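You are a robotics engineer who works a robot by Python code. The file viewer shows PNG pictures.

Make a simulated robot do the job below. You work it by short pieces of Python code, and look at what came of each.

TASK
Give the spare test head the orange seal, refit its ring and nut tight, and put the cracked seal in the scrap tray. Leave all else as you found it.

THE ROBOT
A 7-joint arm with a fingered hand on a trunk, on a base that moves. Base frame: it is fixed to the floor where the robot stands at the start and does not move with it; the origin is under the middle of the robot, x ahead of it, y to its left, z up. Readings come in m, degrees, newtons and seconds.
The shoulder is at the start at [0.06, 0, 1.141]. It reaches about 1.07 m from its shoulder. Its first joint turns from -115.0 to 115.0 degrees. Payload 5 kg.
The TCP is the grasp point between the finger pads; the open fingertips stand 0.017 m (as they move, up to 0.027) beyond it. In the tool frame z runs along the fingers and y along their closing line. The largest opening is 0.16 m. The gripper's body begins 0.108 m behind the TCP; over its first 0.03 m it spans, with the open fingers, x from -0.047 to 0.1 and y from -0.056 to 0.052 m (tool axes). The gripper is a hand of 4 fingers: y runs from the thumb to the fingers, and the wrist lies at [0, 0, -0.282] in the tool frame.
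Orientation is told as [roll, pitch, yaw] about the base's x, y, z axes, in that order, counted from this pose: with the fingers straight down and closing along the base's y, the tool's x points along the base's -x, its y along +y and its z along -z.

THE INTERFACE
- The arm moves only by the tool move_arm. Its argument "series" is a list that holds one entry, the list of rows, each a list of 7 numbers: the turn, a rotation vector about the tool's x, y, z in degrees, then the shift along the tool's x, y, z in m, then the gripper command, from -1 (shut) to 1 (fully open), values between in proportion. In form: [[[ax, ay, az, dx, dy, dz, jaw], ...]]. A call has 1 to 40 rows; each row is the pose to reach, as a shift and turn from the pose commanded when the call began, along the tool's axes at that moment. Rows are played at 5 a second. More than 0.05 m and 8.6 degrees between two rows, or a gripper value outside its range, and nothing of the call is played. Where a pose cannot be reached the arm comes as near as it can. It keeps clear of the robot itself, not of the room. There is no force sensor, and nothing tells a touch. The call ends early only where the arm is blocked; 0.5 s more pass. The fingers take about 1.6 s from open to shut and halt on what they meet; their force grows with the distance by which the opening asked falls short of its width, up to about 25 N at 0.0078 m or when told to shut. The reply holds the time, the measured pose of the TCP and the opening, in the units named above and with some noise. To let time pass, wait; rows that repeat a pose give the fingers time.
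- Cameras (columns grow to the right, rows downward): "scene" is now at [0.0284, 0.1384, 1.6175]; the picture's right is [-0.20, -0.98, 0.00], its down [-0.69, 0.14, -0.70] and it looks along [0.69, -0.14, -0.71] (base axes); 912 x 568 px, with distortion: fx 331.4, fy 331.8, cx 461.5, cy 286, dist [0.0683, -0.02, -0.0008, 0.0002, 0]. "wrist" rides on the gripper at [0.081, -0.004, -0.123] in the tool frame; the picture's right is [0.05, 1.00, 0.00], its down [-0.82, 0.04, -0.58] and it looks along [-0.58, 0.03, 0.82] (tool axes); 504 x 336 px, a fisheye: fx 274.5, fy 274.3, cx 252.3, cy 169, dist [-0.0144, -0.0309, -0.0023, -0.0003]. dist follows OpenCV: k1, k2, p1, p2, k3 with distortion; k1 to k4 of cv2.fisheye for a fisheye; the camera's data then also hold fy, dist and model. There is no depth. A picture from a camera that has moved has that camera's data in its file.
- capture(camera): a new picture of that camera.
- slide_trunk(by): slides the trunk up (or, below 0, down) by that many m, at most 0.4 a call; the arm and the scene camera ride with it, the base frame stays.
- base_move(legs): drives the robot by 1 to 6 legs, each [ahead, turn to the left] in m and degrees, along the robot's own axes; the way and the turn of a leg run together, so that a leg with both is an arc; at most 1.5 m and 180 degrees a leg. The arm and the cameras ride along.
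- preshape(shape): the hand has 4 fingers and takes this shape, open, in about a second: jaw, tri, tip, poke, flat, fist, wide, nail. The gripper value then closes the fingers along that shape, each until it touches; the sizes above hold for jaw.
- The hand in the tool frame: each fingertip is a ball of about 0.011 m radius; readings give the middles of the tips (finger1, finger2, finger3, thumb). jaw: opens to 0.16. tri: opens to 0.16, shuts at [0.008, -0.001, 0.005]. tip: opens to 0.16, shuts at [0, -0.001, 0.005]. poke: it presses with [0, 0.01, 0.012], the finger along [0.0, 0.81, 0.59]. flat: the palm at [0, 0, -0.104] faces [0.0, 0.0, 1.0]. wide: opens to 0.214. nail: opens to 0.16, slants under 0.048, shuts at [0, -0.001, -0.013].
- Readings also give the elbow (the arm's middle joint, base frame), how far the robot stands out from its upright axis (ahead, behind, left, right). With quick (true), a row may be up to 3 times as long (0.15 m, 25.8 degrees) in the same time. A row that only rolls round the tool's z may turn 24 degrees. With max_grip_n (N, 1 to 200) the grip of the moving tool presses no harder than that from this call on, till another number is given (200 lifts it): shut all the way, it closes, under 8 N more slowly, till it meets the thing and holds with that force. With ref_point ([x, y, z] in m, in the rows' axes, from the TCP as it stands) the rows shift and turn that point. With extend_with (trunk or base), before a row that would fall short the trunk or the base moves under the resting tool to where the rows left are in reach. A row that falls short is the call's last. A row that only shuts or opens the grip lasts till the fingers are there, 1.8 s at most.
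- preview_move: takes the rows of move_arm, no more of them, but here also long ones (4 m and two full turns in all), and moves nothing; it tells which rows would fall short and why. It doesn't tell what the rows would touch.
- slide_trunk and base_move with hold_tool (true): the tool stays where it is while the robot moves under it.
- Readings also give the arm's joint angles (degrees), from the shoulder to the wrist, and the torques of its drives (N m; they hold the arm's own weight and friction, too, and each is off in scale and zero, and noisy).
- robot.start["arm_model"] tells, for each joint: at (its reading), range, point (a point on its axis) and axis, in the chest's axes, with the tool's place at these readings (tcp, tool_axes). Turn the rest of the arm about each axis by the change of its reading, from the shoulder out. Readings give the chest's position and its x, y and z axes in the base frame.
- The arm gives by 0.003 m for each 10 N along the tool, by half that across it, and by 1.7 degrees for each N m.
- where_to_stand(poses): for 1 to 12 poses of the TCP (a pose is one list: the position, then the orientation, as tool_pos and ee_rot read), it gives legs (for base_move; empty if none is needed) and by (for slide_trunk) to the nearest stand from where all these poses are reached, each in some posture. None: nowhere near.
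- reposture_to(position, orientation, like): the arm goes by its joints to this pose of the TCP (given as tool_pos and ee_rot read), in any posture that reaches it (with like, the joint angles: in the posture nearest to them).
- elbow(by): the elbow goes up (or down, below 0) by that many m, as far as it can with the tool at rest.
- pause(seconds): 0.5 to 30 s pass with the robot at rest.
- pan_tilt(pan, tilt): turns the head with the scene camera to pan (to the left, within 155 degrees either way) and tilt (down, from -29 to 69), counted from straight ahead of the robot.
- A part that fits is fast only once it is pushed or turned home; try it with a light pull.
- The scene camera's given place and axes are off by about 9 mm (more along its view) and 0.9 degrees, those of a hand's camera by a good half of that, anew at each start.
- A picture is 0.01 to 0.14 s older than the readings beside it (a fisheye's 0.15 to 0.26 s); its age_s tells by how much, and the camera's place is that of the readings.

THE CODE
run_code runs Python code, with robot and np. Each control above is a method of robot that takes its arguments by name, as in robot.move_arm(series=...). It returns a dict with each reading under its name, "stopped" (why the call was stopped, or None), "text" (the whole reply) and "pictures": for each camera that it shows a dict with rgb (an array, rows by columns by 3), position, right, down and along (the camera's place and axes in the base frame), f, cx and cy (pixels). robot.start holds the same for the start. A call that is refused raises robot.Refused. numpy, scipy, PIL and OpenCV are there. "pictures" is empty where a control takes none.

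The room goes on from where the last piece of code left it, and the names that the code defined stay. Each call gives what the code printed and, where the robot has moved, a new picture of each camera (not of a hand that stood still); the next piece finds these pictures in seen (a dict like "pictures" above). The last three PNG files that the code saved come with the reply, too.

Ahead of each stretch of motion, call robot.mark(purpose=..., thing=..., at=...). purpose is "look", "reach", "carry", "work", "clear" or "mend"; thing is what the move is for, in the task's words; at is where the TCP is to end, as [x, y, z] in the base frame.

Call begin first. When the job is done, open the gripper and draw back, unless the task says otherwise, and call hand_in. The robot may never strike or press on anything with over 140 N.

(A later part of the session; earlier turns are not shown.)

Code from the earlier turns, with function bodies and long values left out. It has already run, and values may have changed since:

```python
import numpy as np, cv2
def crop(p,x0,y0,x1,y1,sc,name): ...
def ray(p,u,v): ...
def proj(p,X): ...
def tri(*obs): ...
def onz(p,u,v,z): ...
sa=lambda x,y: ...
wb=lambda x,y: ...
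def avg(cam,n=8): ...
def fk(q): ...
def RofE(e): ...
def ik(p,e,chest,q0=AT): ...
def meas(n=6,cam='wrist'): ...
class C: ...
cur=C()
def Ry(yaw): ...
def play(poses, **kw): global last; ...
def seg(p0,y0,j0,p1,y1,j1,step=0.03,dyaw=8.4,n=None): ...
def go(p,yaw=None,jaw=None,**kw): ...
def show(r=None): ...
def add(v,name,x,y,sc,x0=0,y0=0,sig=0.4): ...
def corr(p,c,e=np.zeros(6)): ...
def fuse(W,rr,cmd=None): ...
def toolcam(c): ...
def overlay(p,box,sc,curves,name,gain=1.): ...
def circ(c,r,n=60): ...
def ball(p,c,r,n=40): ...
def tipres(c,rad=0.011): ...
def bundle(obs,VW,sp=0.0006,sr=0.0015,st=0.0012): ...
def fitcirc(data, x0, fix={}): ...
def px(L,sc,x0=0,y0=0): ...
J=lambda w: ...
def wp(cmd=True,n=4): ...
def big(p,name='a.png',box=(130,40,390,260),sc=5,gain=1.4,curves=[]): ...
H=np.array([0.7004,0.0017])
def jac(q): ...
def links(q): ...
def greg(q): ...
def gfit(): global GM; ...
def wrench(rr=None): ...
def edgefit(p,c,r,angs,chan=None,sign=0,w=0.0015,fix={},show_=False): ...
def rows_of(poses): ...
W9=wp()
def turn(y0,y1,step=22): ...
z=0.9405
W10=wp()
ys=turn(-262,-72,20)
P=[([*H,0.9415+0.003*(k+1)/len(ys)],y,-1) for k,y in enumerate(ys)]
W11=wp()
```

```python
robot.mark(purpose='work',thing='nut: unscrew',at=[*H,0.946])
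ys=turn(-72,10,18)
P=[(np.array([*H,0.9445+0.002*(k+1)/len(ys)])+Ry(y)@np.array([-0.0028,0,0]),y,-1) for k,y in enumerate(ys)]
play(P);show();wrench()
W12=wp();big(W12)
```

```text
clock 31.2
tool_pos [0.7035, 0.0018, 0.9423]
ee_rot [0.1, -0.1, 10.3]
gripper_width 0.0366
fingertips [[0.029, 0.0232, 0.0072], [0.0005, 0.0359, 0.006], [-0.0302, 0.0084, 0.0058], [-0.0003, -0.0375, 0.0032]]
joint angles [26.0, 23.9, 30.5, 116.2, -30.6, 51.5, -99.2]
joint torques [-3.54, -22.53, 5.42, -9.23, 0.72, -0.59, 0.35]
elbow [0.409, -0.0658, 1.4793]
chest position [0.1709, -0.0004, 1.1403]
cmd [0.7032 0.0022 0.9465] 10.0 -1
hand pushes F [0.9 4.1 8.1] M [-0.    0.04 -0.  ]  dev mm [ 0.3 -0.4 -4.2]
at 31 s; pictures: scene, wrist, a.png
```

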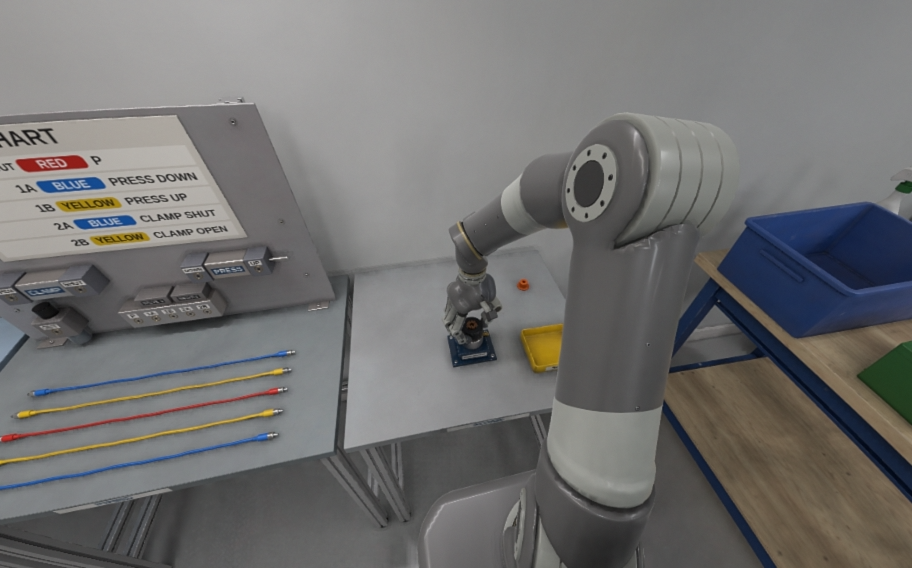

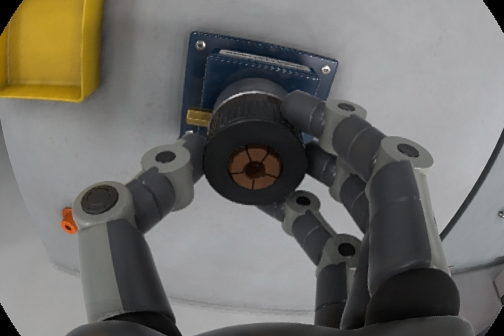

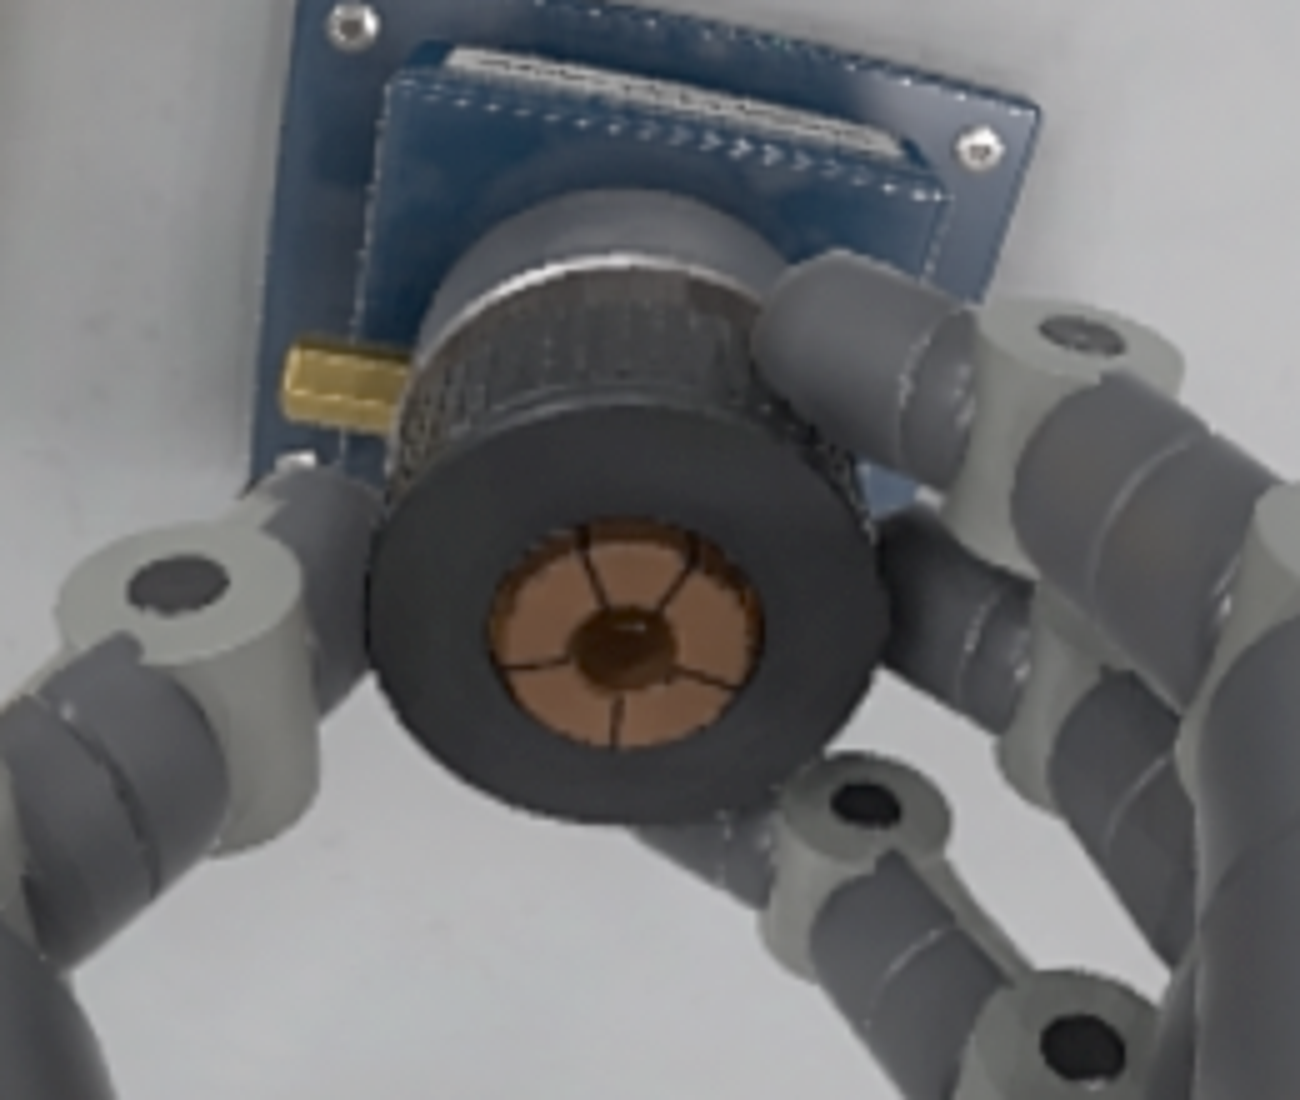

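```python
robot.mark(purpose='work',thing='nut: unscrew',at=[*H,0.9465])
for ye in (104,100,96,92):
    ys=turn(10,ye,16)
    P=[(np.array([*H,0.9465])+Ry(y)@np.array([-0.003,0.0005,0]),y,-1) for k,y in enumerate(ys)]
    t=robot.preview_move(series=[rows_of(P)])['text'];print(ye,t[:200])
    if t.startswith('every'): break
play(P);show();wrench()
W13=wp();big(W13)
```

```text
104 every row is in reach
fingertips at the last pose, as now bent (base frame): [[0.684, -0.03, 0.94], [0.665, -0.004, 0.941], [0.684, 0.032, 0.941], [0.735, 0.014, 0.943]]
clock 33.2
tool_pos [0.6999, 0.0032, 0.944]
ee_rot [0.3, 0.2, 104.0]
gripper_width 0.0364
fingertips [[0.029, 0.0232, 0.0072], [0.0005, 0.0359, 0.006], [-0.0302, 0.0084, 0.0058], [-0.0001, -0.0354, 0.0036]]
joint angles [53.1, 40.7, 67.8, 116.7, -64.9, 66.0, -172.5]
joint torques [-4.1, -20.89, 11.45, -7.6, 0.56, -1.1, 0.3]
elbow [0.4202, -0.1892, 1.4248]
chest position [0.172, 0.0007, 1.1398]
cmd [0.6992 0.0045 0.9465] 104.00000000000001 -1
hand pushes F [1.5 4.5 9.5] M [ 0.07 -0.02  0.04]  dev mm [ 0.7 -1.3 -2.5]
at 33 s; pictures: scene, wrist, a.png
```

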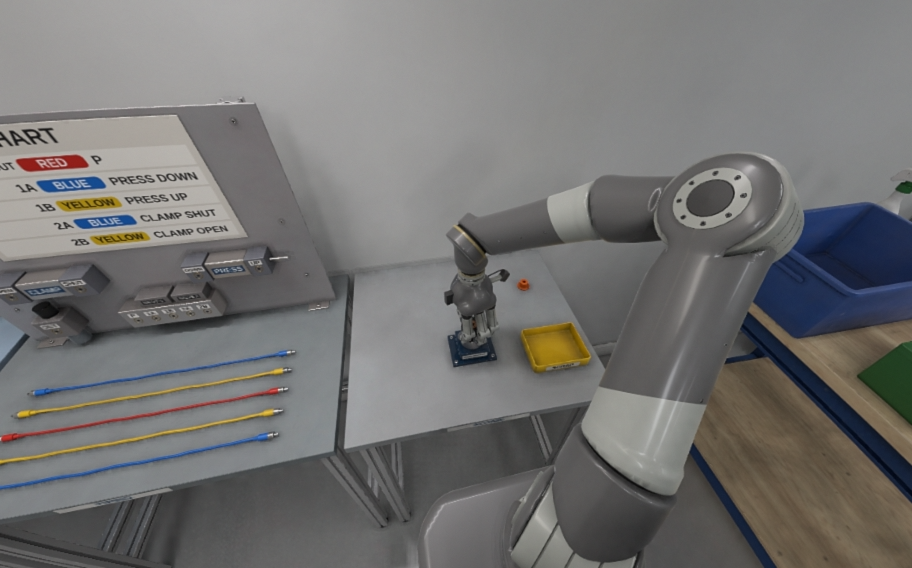

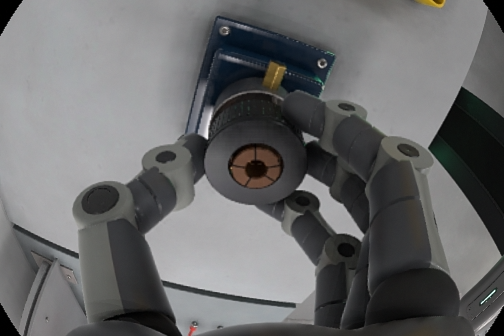

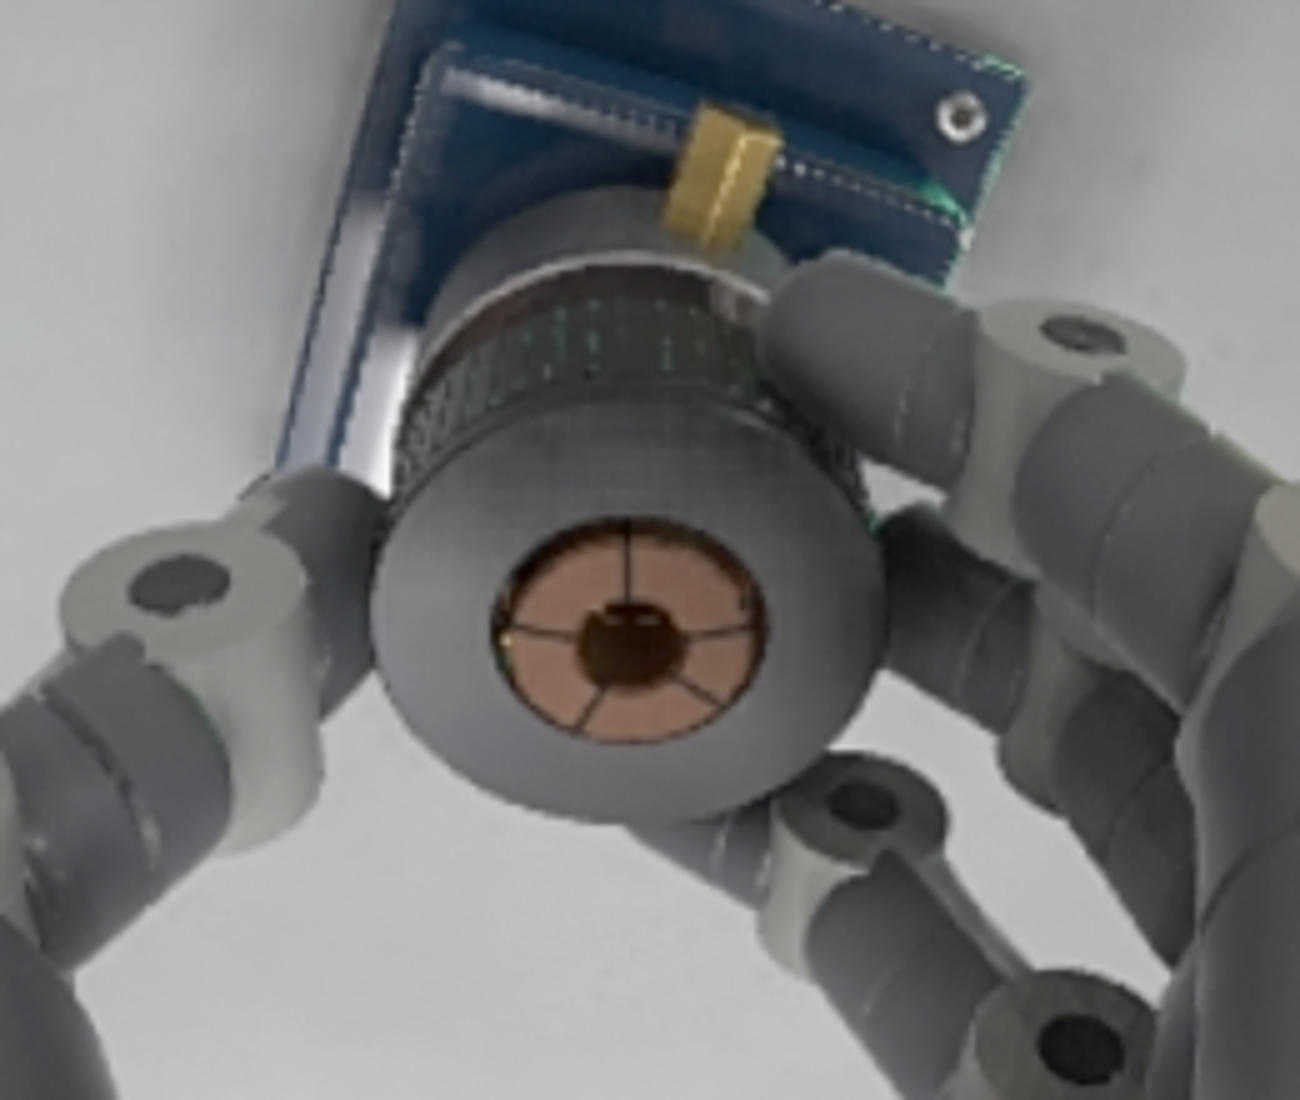

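```python
robot.mark(purpose='work',thing='nut: new grip to unscrew further',at=[*H,0.942])
z=0.942
p0=cur.p.copy();p0[2]=0.943
P=[(p0,104,-1),(p0,104,J(0.078))]+[([*H,z],y,J(0.078)) for y in turn(104,-262,23.5)]+[([*H,z],-262,-1)]
play(P);show();wrench()
W14=wp();big(W14,'b.png')
robot.mark(purpose='work',thing='nut: unscrew',at=[*H,0.946])
ys=turn(-262,-142,20)
P=[(np.array([*H,0.943+0.003*(k+1)/len(ys)])+Ry(y)@np.array([-0.0015*(k+1)/len(ys),0,0]),y,-1) for k,y in enumerate(ys)]
play(P);show();wrench()
W15=wp();big(W15)
```

```text
Traceback (most recent call last):
  File "code24", line 6, in <module>
    play(P);show();wrench()
    ~~~~^^^
  File "code6", line 22, in play
    last=robot.move_arm(series=[rows],**kw)
Refused: row 3 steps farther than a row can; nothing moved
at 33 s; pictures: scene, wrist
```

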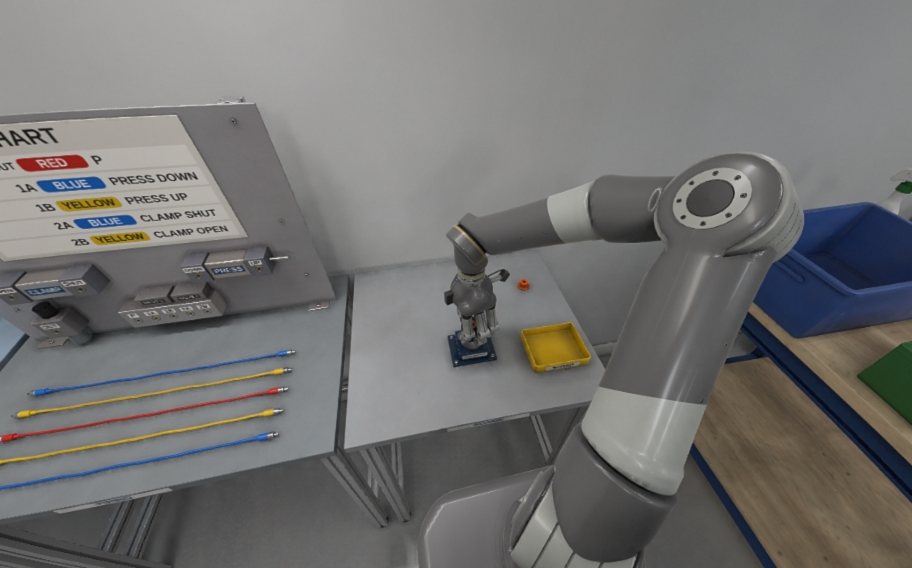

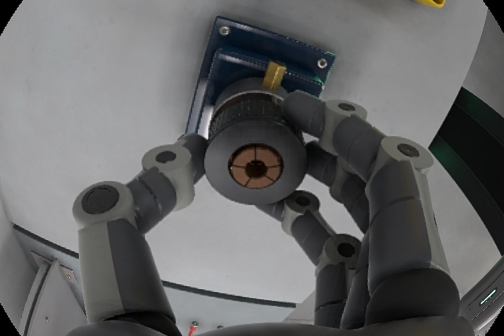

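```python
robot.mark(purpose='work',thing='nut: new grip to unscrew further',at=[*H,0.942])
P=[(p0,104,-1),(p0,104,J(0.078)),([*H,z],98,J(0.078))]+[([*H,z],y,J(0.078)) for y in turn(98,-262,23.5)]+[([*H,z],-262,-1)]
play(P);show();wrench()
W14=wp();big(W14,'b.png')
robot.mark(purpose='work',thing='nut: unscrew',at=[*H,0.946])
ys=turn(-262,-142,20)
P=[(np.array([*H,0.943+0.003*(k+1)/len(ys)])+Ry(y)@np.array([-0.0015*(k+1)/len(ys),0,0]),y,-1) for k,y in enumerate(ys)]
play(P);show();wrench()
W15=wp();big(W15)
```

```text
clock 40.5
tool_pos [0.7005, 0.0018, 0.9422]
ee_rot [0.0, 0.1, 98.0]
gripper_width 0.0444
fingertips [[0.0304, 0.025, 0.0073], [-0.0008, 0.0383, 0.0068], [-0.0296, 0.0267, 0.0059], [-0.0003, -0.0384, 0.0039]]
joint angles [-1.0, 21.0, -0.7, 116.8, -12.6, 49.1, 159.2]
joint torques [-1.82, -20.46, -0.51, -6.31, -0.12, -0.44, 0.38]
elbow [0.4065, 0.0042, 1.489]
chest position [0.1716, 0.0004, 1.1402]
cmd [0.7004 0.0017 0.942 ] -262 -1
hand pushes F [-0.5 -0.1 -0.1] M [-0.06 -0.08 -0.03]  dev mm [0.1 0.1 0.2]
clock 42.5
tool_pos [0.6978, -0.0005, 0.9445]
ee_rot [-0.1, 0.0, -141.7]
gripper_width 0.0373
fingertips [[0.0303, 0.0226, 0.0059], [0.0002, 0.0358, 0.0064], [-0.03, 0.0146, 0.006], [0.0006, -0.0357, 0.0045]]
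joint angles [21.1, 22.3, 24.4, 117.1, -26.4, 50.5, 49.8]
joint torques [-2.42, -22.3, 3.32, -11.22, 0.03, -1.79, 0.37]
elbow [0.4082, -0.0508, 1.4877]
chest position [0.1709, -0.001, 1.1407]
cmd [6.992e-01 8.000e-04 9.460e-01] -141.99999999999997 -1
hand pushes F [6.4 1.8 4.5] M [-0.07  0.05 -0.02]  dev mm [-1.4 -1.3 -1.5]
at 42 s; pictures: scene, wrist, b.png, a.png
```

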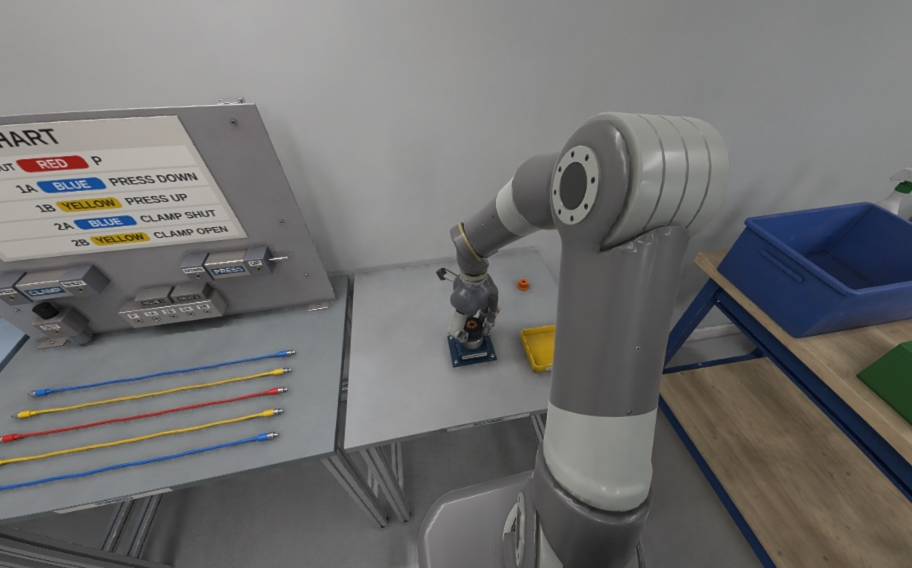

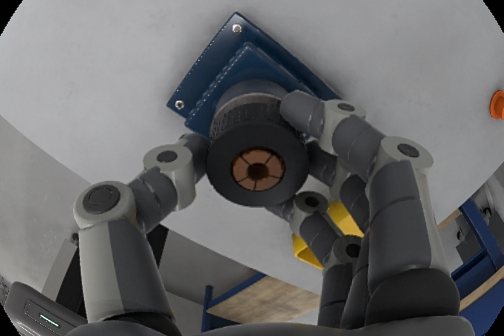

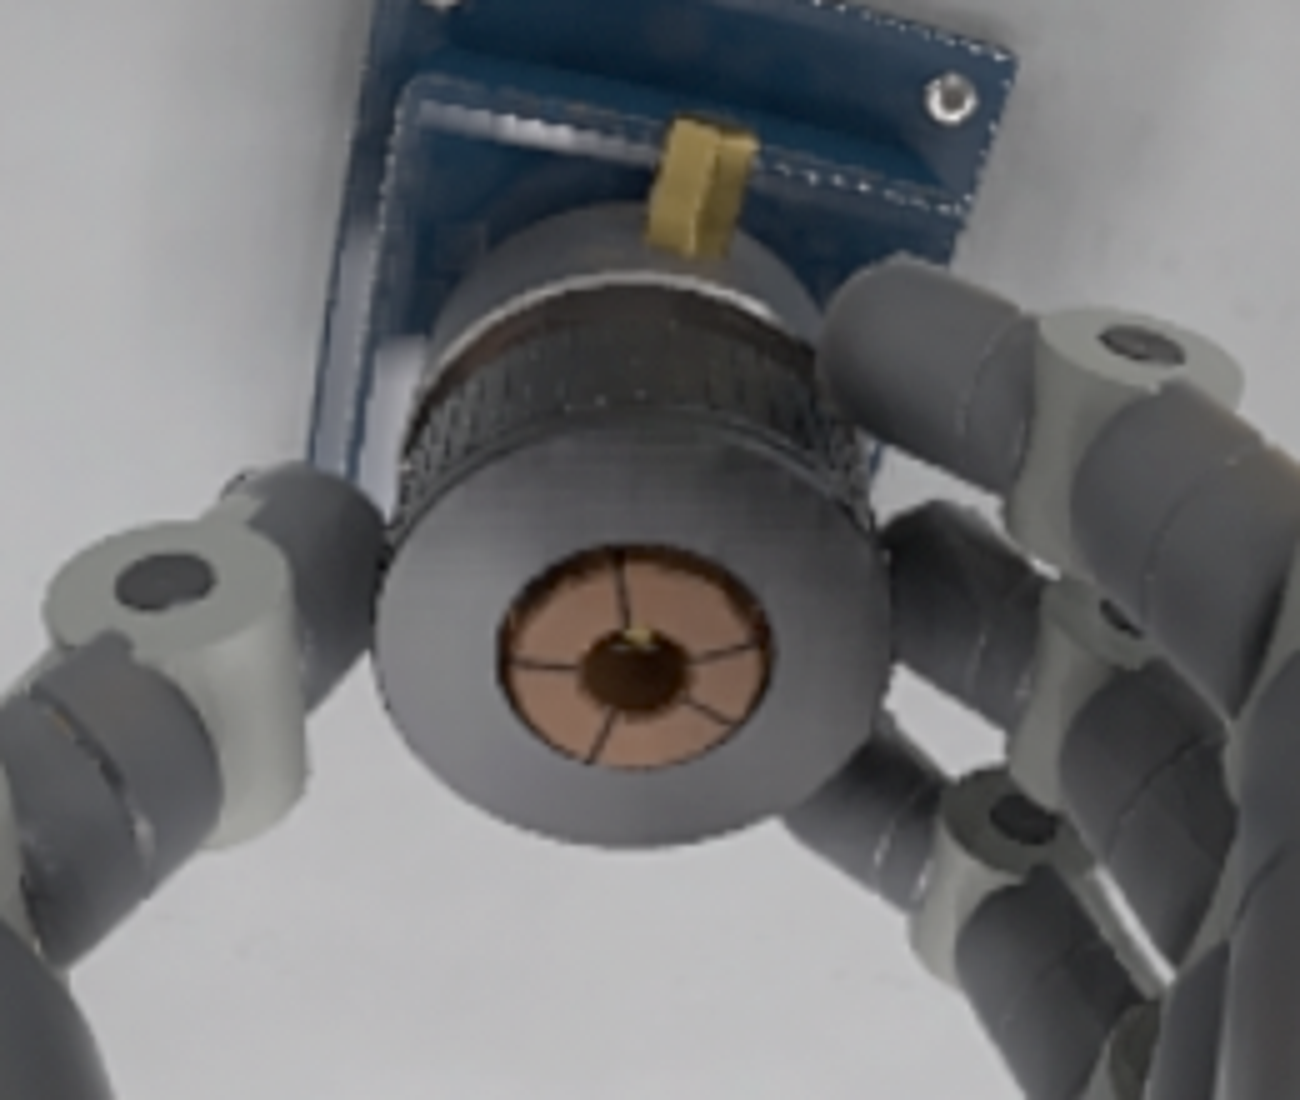

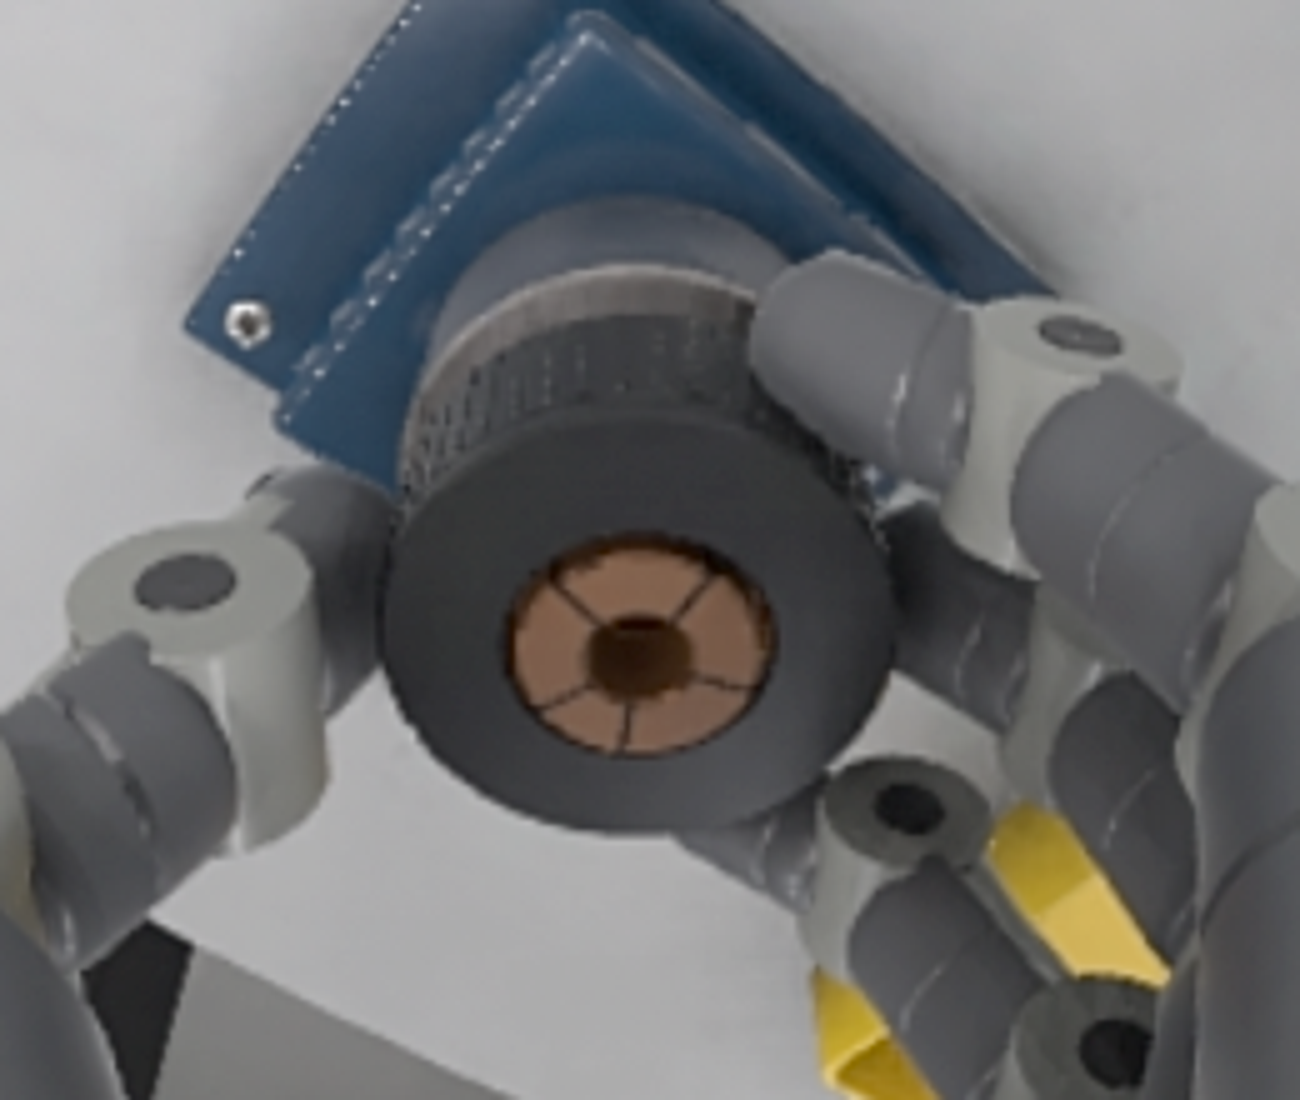

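```python
robot.mark(purpose='work',thing='nut: unscrew',at=[*H,0.948])
ys=turn(-142,0,19)
P=[(np.array([*H,0.946+0.002*(k+1)/len(ys)])+Ry(y)@np.array([-0.0015-0.0015*min(1,(k+1)/3),0,0]),y,-1) for k,y in enumerate(ys)]
play(P);show();wrench()
W16=wp();big(W16)
```

```text
clock 44.8
tool_pos [0.7021, -0.0008, 0.9441]
ee_rot [0.1, 0.3, 0.2]
gripper_width 0.0377
fingertips [[0.0303, 0.0226, 0.0059], [0.0002, 0.0358, 0.0064], [-0.0295, 0.0134, 0.0063], [0.0006, -0.0357, 0.0045]]
joint angles [43.1, 30.7, 52.0, 116.1, -47.5, 57.1, -78.3]
joint torques [-4.05, -20.52, 9.86, -10.1, 0.5, -1.56, 0.25]
elbow [0.4099, -0.1285, 1.4639]
chest position [0.1713, -0.0012, 1.1406]
cmd [0.7034 0.0017 0.948 ] 0.0 -1
hand pushes F [4.4 5.5 8.5] M [-0.01  0.03  0.1 ]  dev mm [-1.3 -2.5 -3.9]
at 45 s; pictures: scene, wrist, a.png
```

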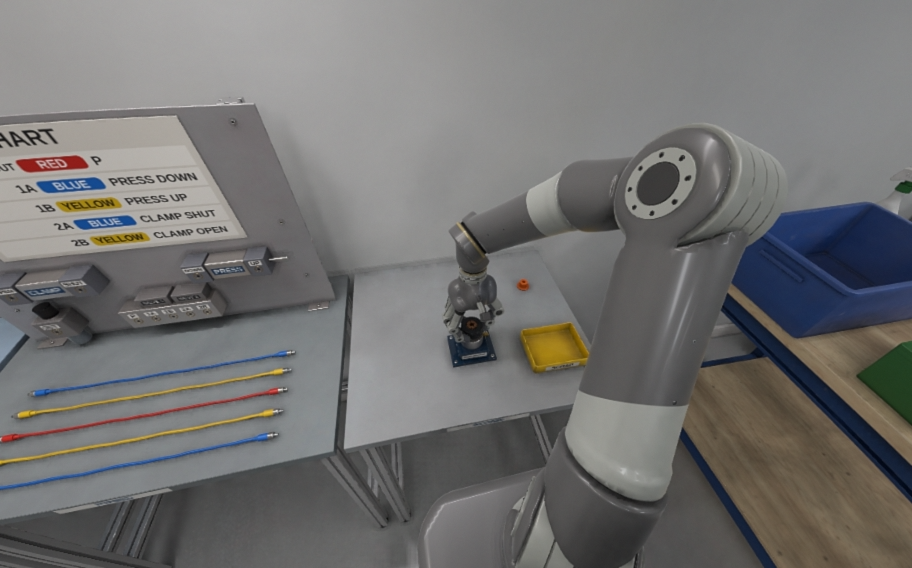

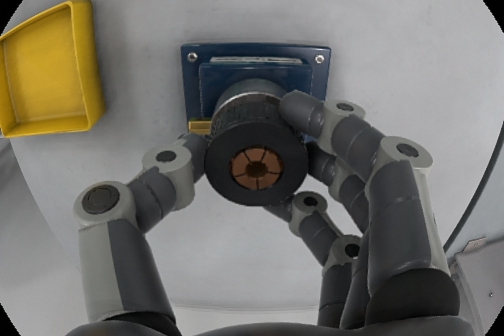

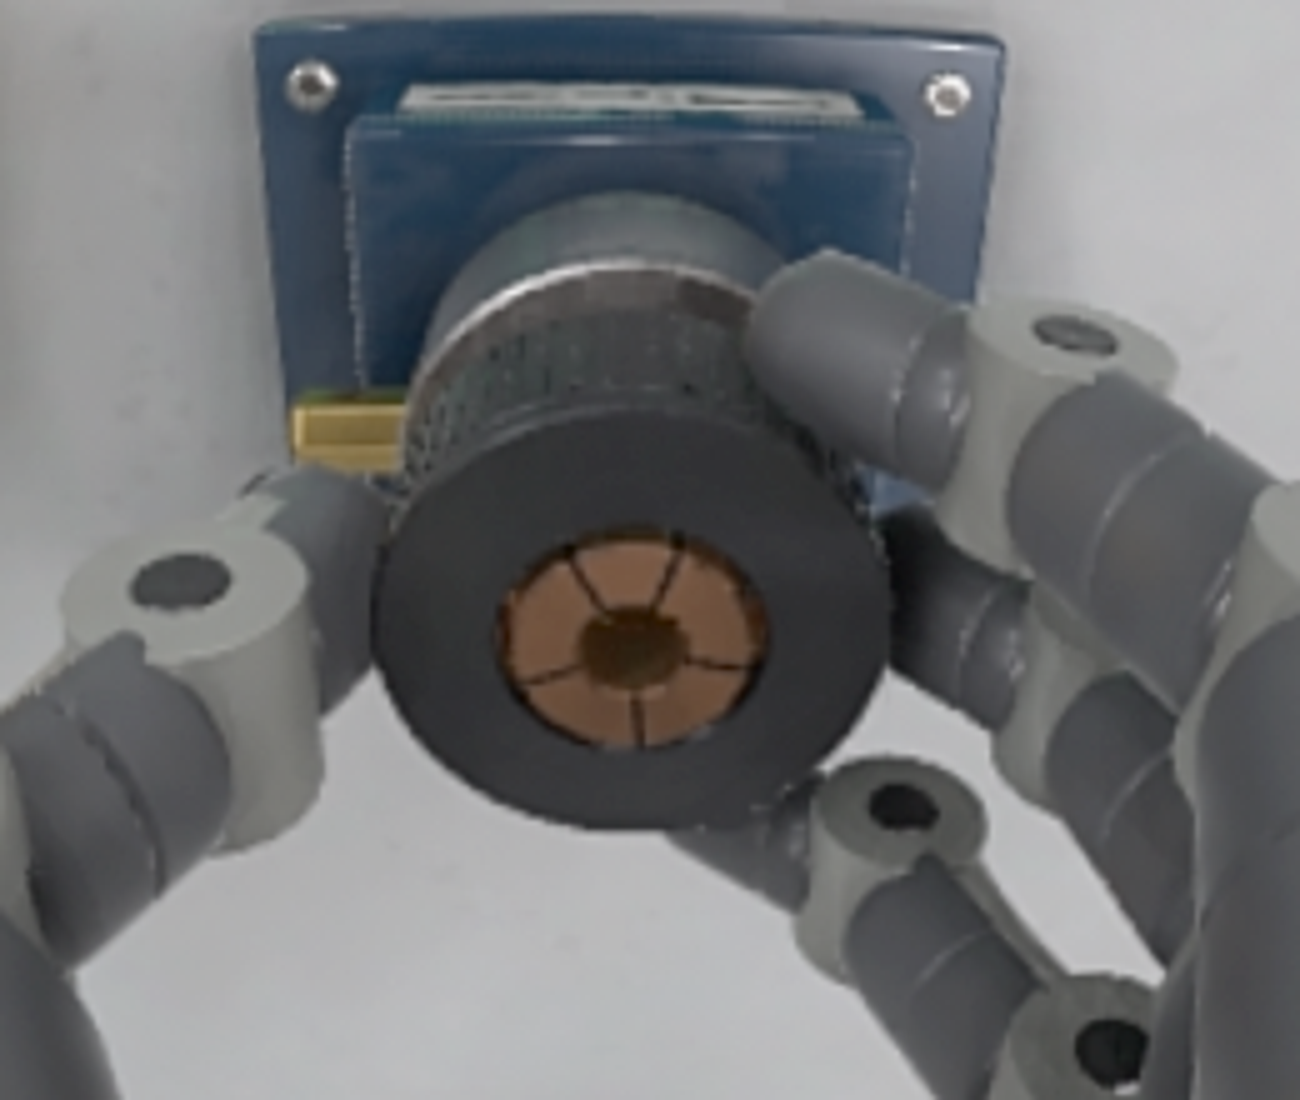

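```python
robot.mark(purpose='work',thing='nut: unscrew',at=[*H,0.9485])
for ye in (104,100,96,92):
    ys=turn(0,ye,17)
    P=[(np.array([*H,0.9485])+Ry(y)@np.array([-0.0028,0,0]),y,-1) for k,y in enumerate(ys)]
    t=robot.preview_move(series=[rows_of(P)])['text'];print(ye,t[:200])
    if t.startswith('every'): break
play(P);show();wrench()
W17=wp();big(W17)
```

```text
104 every row is in reach
fingertips at the last pose, as now bent (base frame): [[0.686, -0.03, 0.943], [0.665, -0.004, 0.942], [0.679, 0.03, 0.943], [0.735, 0.013, 0.945]]
clock 46.7
tool_pos [0.6998, 0.0027, 0.9464]
ee_rot [0.3, -0.1, 104.4]
gripper_width 0.0371
fingertips [[0.0303, 0.0226, 0.0059], [0.0002, 0.0358, 0.0064], [-0.0295, 0.0134, 0.0063], [0.0006, -0.0357, 0.0045]]
joint angles [53.2, 40.8, 67.9, 116.4, -64.8, 66.2, -173.3]
joint torques [-4.07, -19.34, 11.6, -6.94, 0.7, -0.89, 0.44]
elbow [0.4188, -0.1872, 1.424]
chest position [0.171, -0.0004, 1.1401]
cmd [0.6997 0.0044 0.9485] 104.00000000000001 -1
hand pushes F [1.2 5.1 7.2] M [-0.07 -0.   -0.09]  dev mm [ 0.1 -1.7 -2.1]
at 47 s; pictures: scene, wrist, a.png
```

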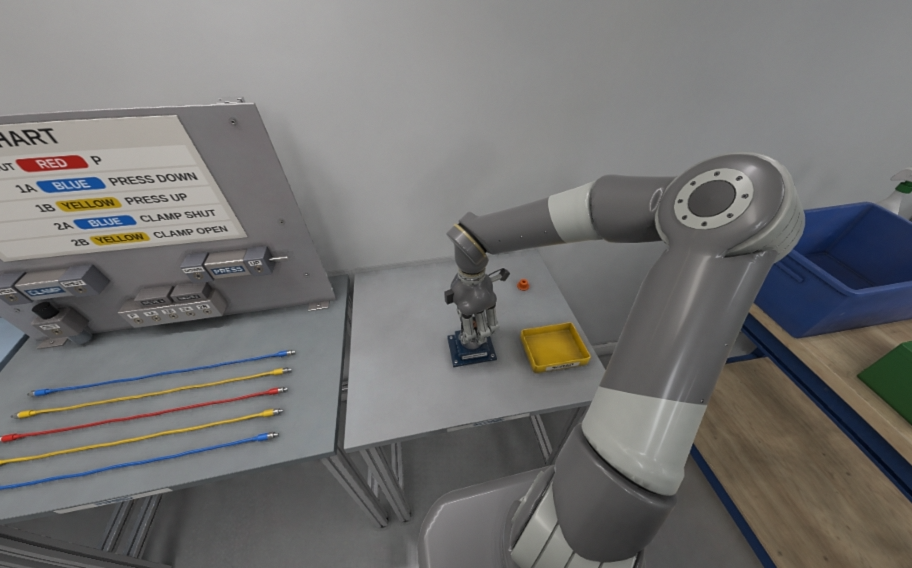

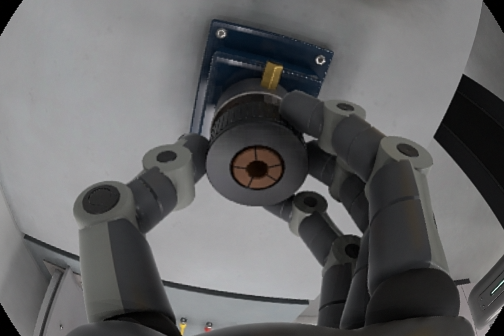

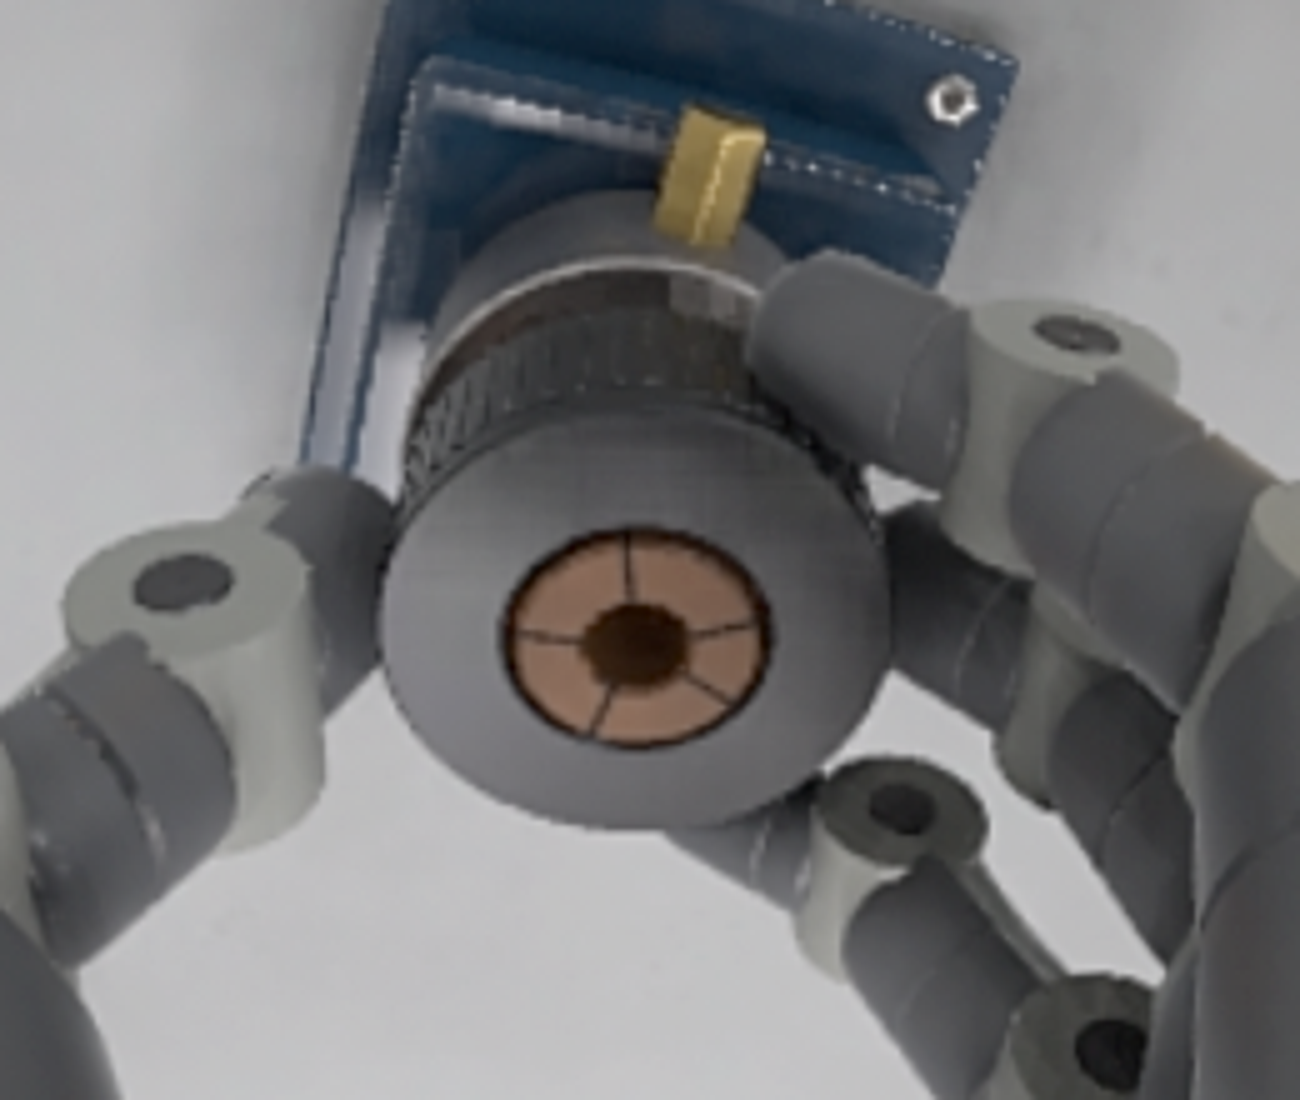

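```python
robot.mark(purpose='work',thing='nut: light pull to see if it is free',at=[0.6998,0.003,0.952])
play([([0.6998,0.003,0.950],104,-1),([0.6998,0.003,0.952],104,-1)]);show();wrench()
W18=wp();big(W18)
```

```text
clock 47.2
tool_pos [0.6999, 0.0025, 0.9469]
ee_rot [0.3, 0.0, 104.2]
gripper_width 0.037
fingertips [[0.0303, 0.0226, 0.0059], [0.0002, 0.0358, 0.0064], [-0.0295, 0.0134, 0.0063], [0.0006, -0.0357, 0.0045]]
joint angles [54.2, 42.0, 69.5, 116.4, -66.4, 67.6, -172.8]
joint torques [-1.15, -22.42, 12.14, -9.42, -0.34, -0.24, 0.3]
elbow [0.417, -0.1973, 1.4165]
chest position [0.1721, -0.001, 1.1404]
cmd [0.6998 0.003  0.952 ] 104 -1
hand pushes F [ 0.7 -1.1 17. ] M [-0.07 -0.04  0.05]  dev mm [ 0.1 -0.5 -5.1]
at 47 s; pictures: scene, wrist, a.png
```

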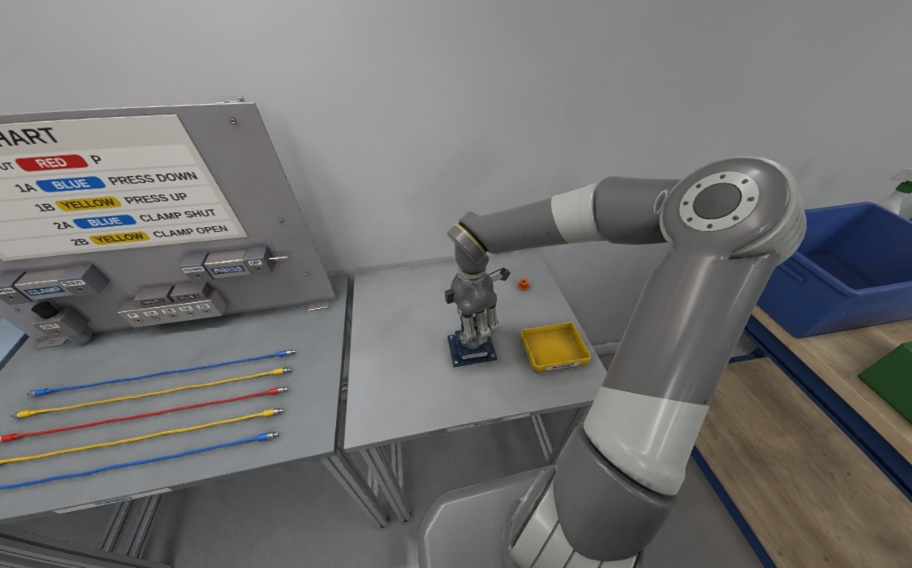

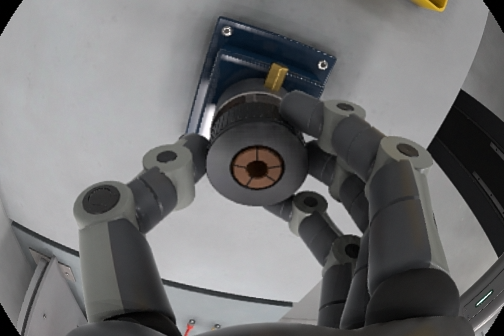

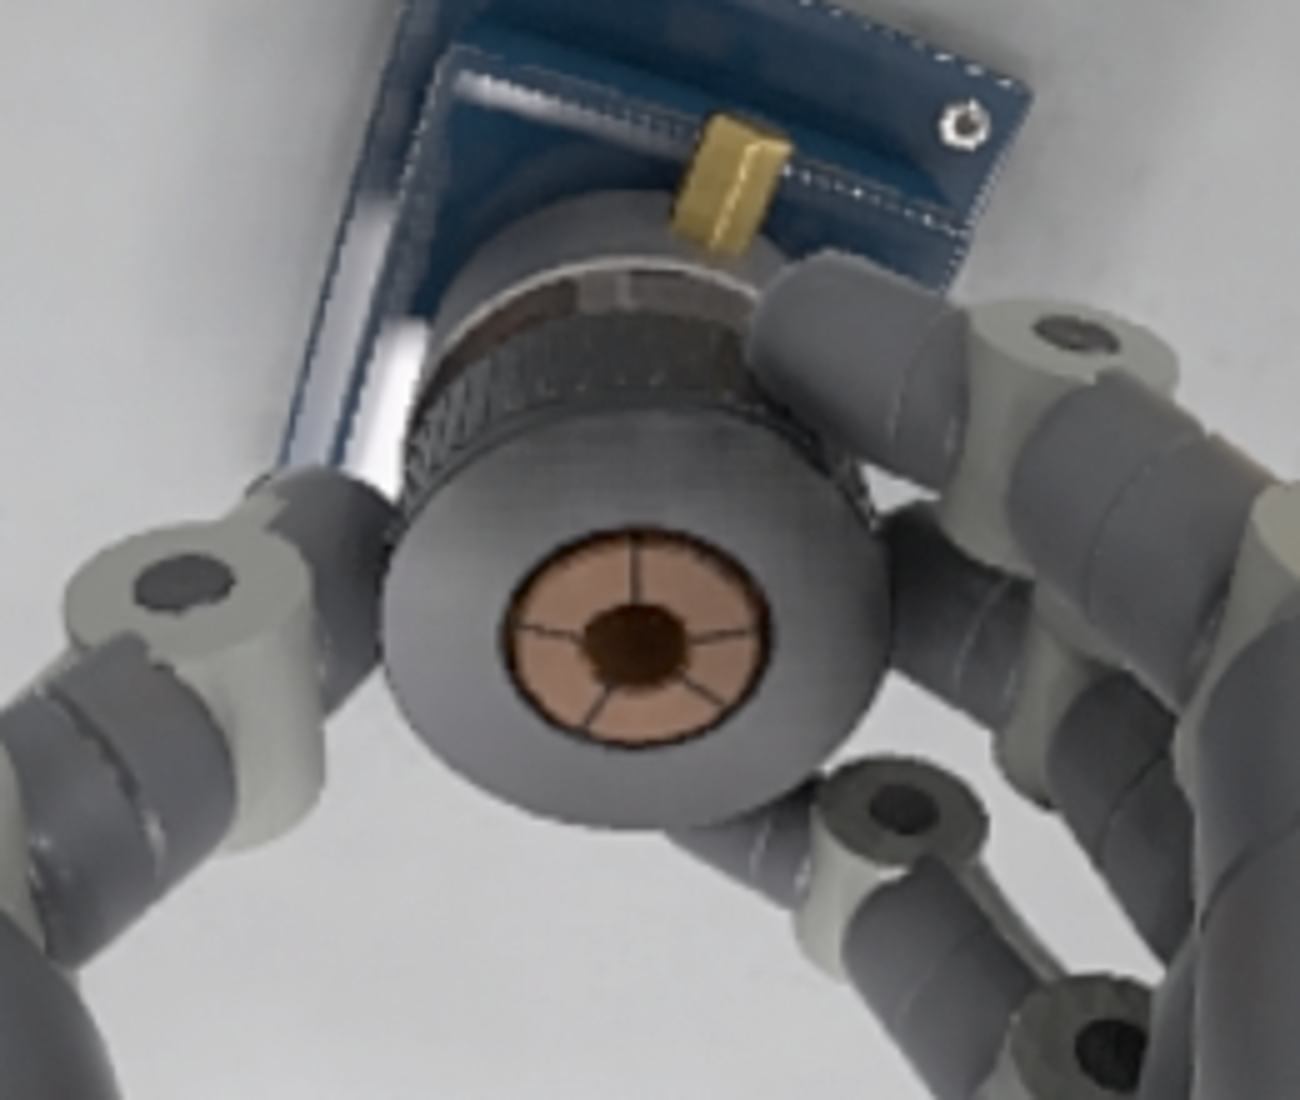

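```python
def regrip(z,y1=-262,name='nut: new grip to unscrew further',zrel=None):
    robot.mark(purpose='work',thing=name,at=[*H,z])
    p0=cur.p.copy();p0[2]=z+0.002 if zrel is None else zrel;y0=cur.yaw;sg=np.sign(y1-y0)
    P=[(p0,y0,-1),(p0,y0,J(0.078)),([*H,z],y0+6*sg,J(0.078))]+[([*H,z],y,J(0.078)) for y in turn(y0+6*sg,y1,23.5)]+[([*H,z],y1,-1)]
    play(P)
def unscrew(y1,z1,e0,e1):
    robot.mark(purpose='work',thing='nut: unscrew',at=[*H,z1])
    ys=turn(cur.yaw,y1,20);z0=cur.p[2];n=len(ys)
    P=[(np.array([*H,z0+(z1-z0)*(k+1)/n])+Ry(y)@np.array([-(e0+(e1-e0)*min(1,(k+1)/6)),0,0]),y,-1) for k,y in enumerate(ys)]
    play(P);show();return wrench()
regrip(0.9435);show();wrench()
unscrew(-80,0.9495,0,0.002)
W19=wp();big(W19)
```

```text
clock 54.5
tool_pos [0.7009, 0.0023, 0.9432]
ee_rot [0.2, -0.2, 97.8]
gripper_width 0.0458
fingertips [[0.0294, 0.0256, 0.0067], [-0.0002, 0.0383, 0.007], [-0.0296, 0.0272, 0.0052], [0.0003, -0.0372, 0.0034]]
joint angles [3.7, 20.9, 4.6, 116.6, -15.3, 49.8, 161.3]
joint torques [-2.22, -20.23, 0.22, -6.38, -0.1, -0.48, 0.36]
elbow [0.4069, -0.0085, 1.4896]
chest position [0.1715, -0.0004, 1.1403]
cmd [0.7004 0.0017 0.9435] -262 -1
hand pushes F [ 0.1  0.4 -0.6] M [-0.24 -0.11 -0.01]  dev mm [ 0.5  0.6 -0.3]
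clock 57.1
tool_pos [0.6989, -0.0034, 0.9448]
ee_rot [-0.1, 0.2, -80.1]
gripper_width 0.0386
fingertips [[0.0305, 0.0226, 0.0061], [-0.0003, 0.0364, 0.0057], [-0.0305, 0.0129, 0.0055], [-0.0002, -0.0362, 0.0047]]
joint angles [34.3, 25.5, 40.0, 116.8, -36.8, 53.2, -5.0]
joint torques [-5.07, -21.92, 7.51, -10.76, 0.68, -1.36, 0.18]
elbow [0.4068, -0.0877, 1.4786]
chest position [0.1718, -0.0009, 1.1405]
cmd [ 7.007e-01 -3.000e-04  9.495e-01] -80.0 -1
hand pushes F [4.1 6.1 9.1] M [-0.13  0.11  0.17]  dev mm [-1.8 -3.1 -4.7]
at 57 s; pictures: scene, wrist, a.png
```

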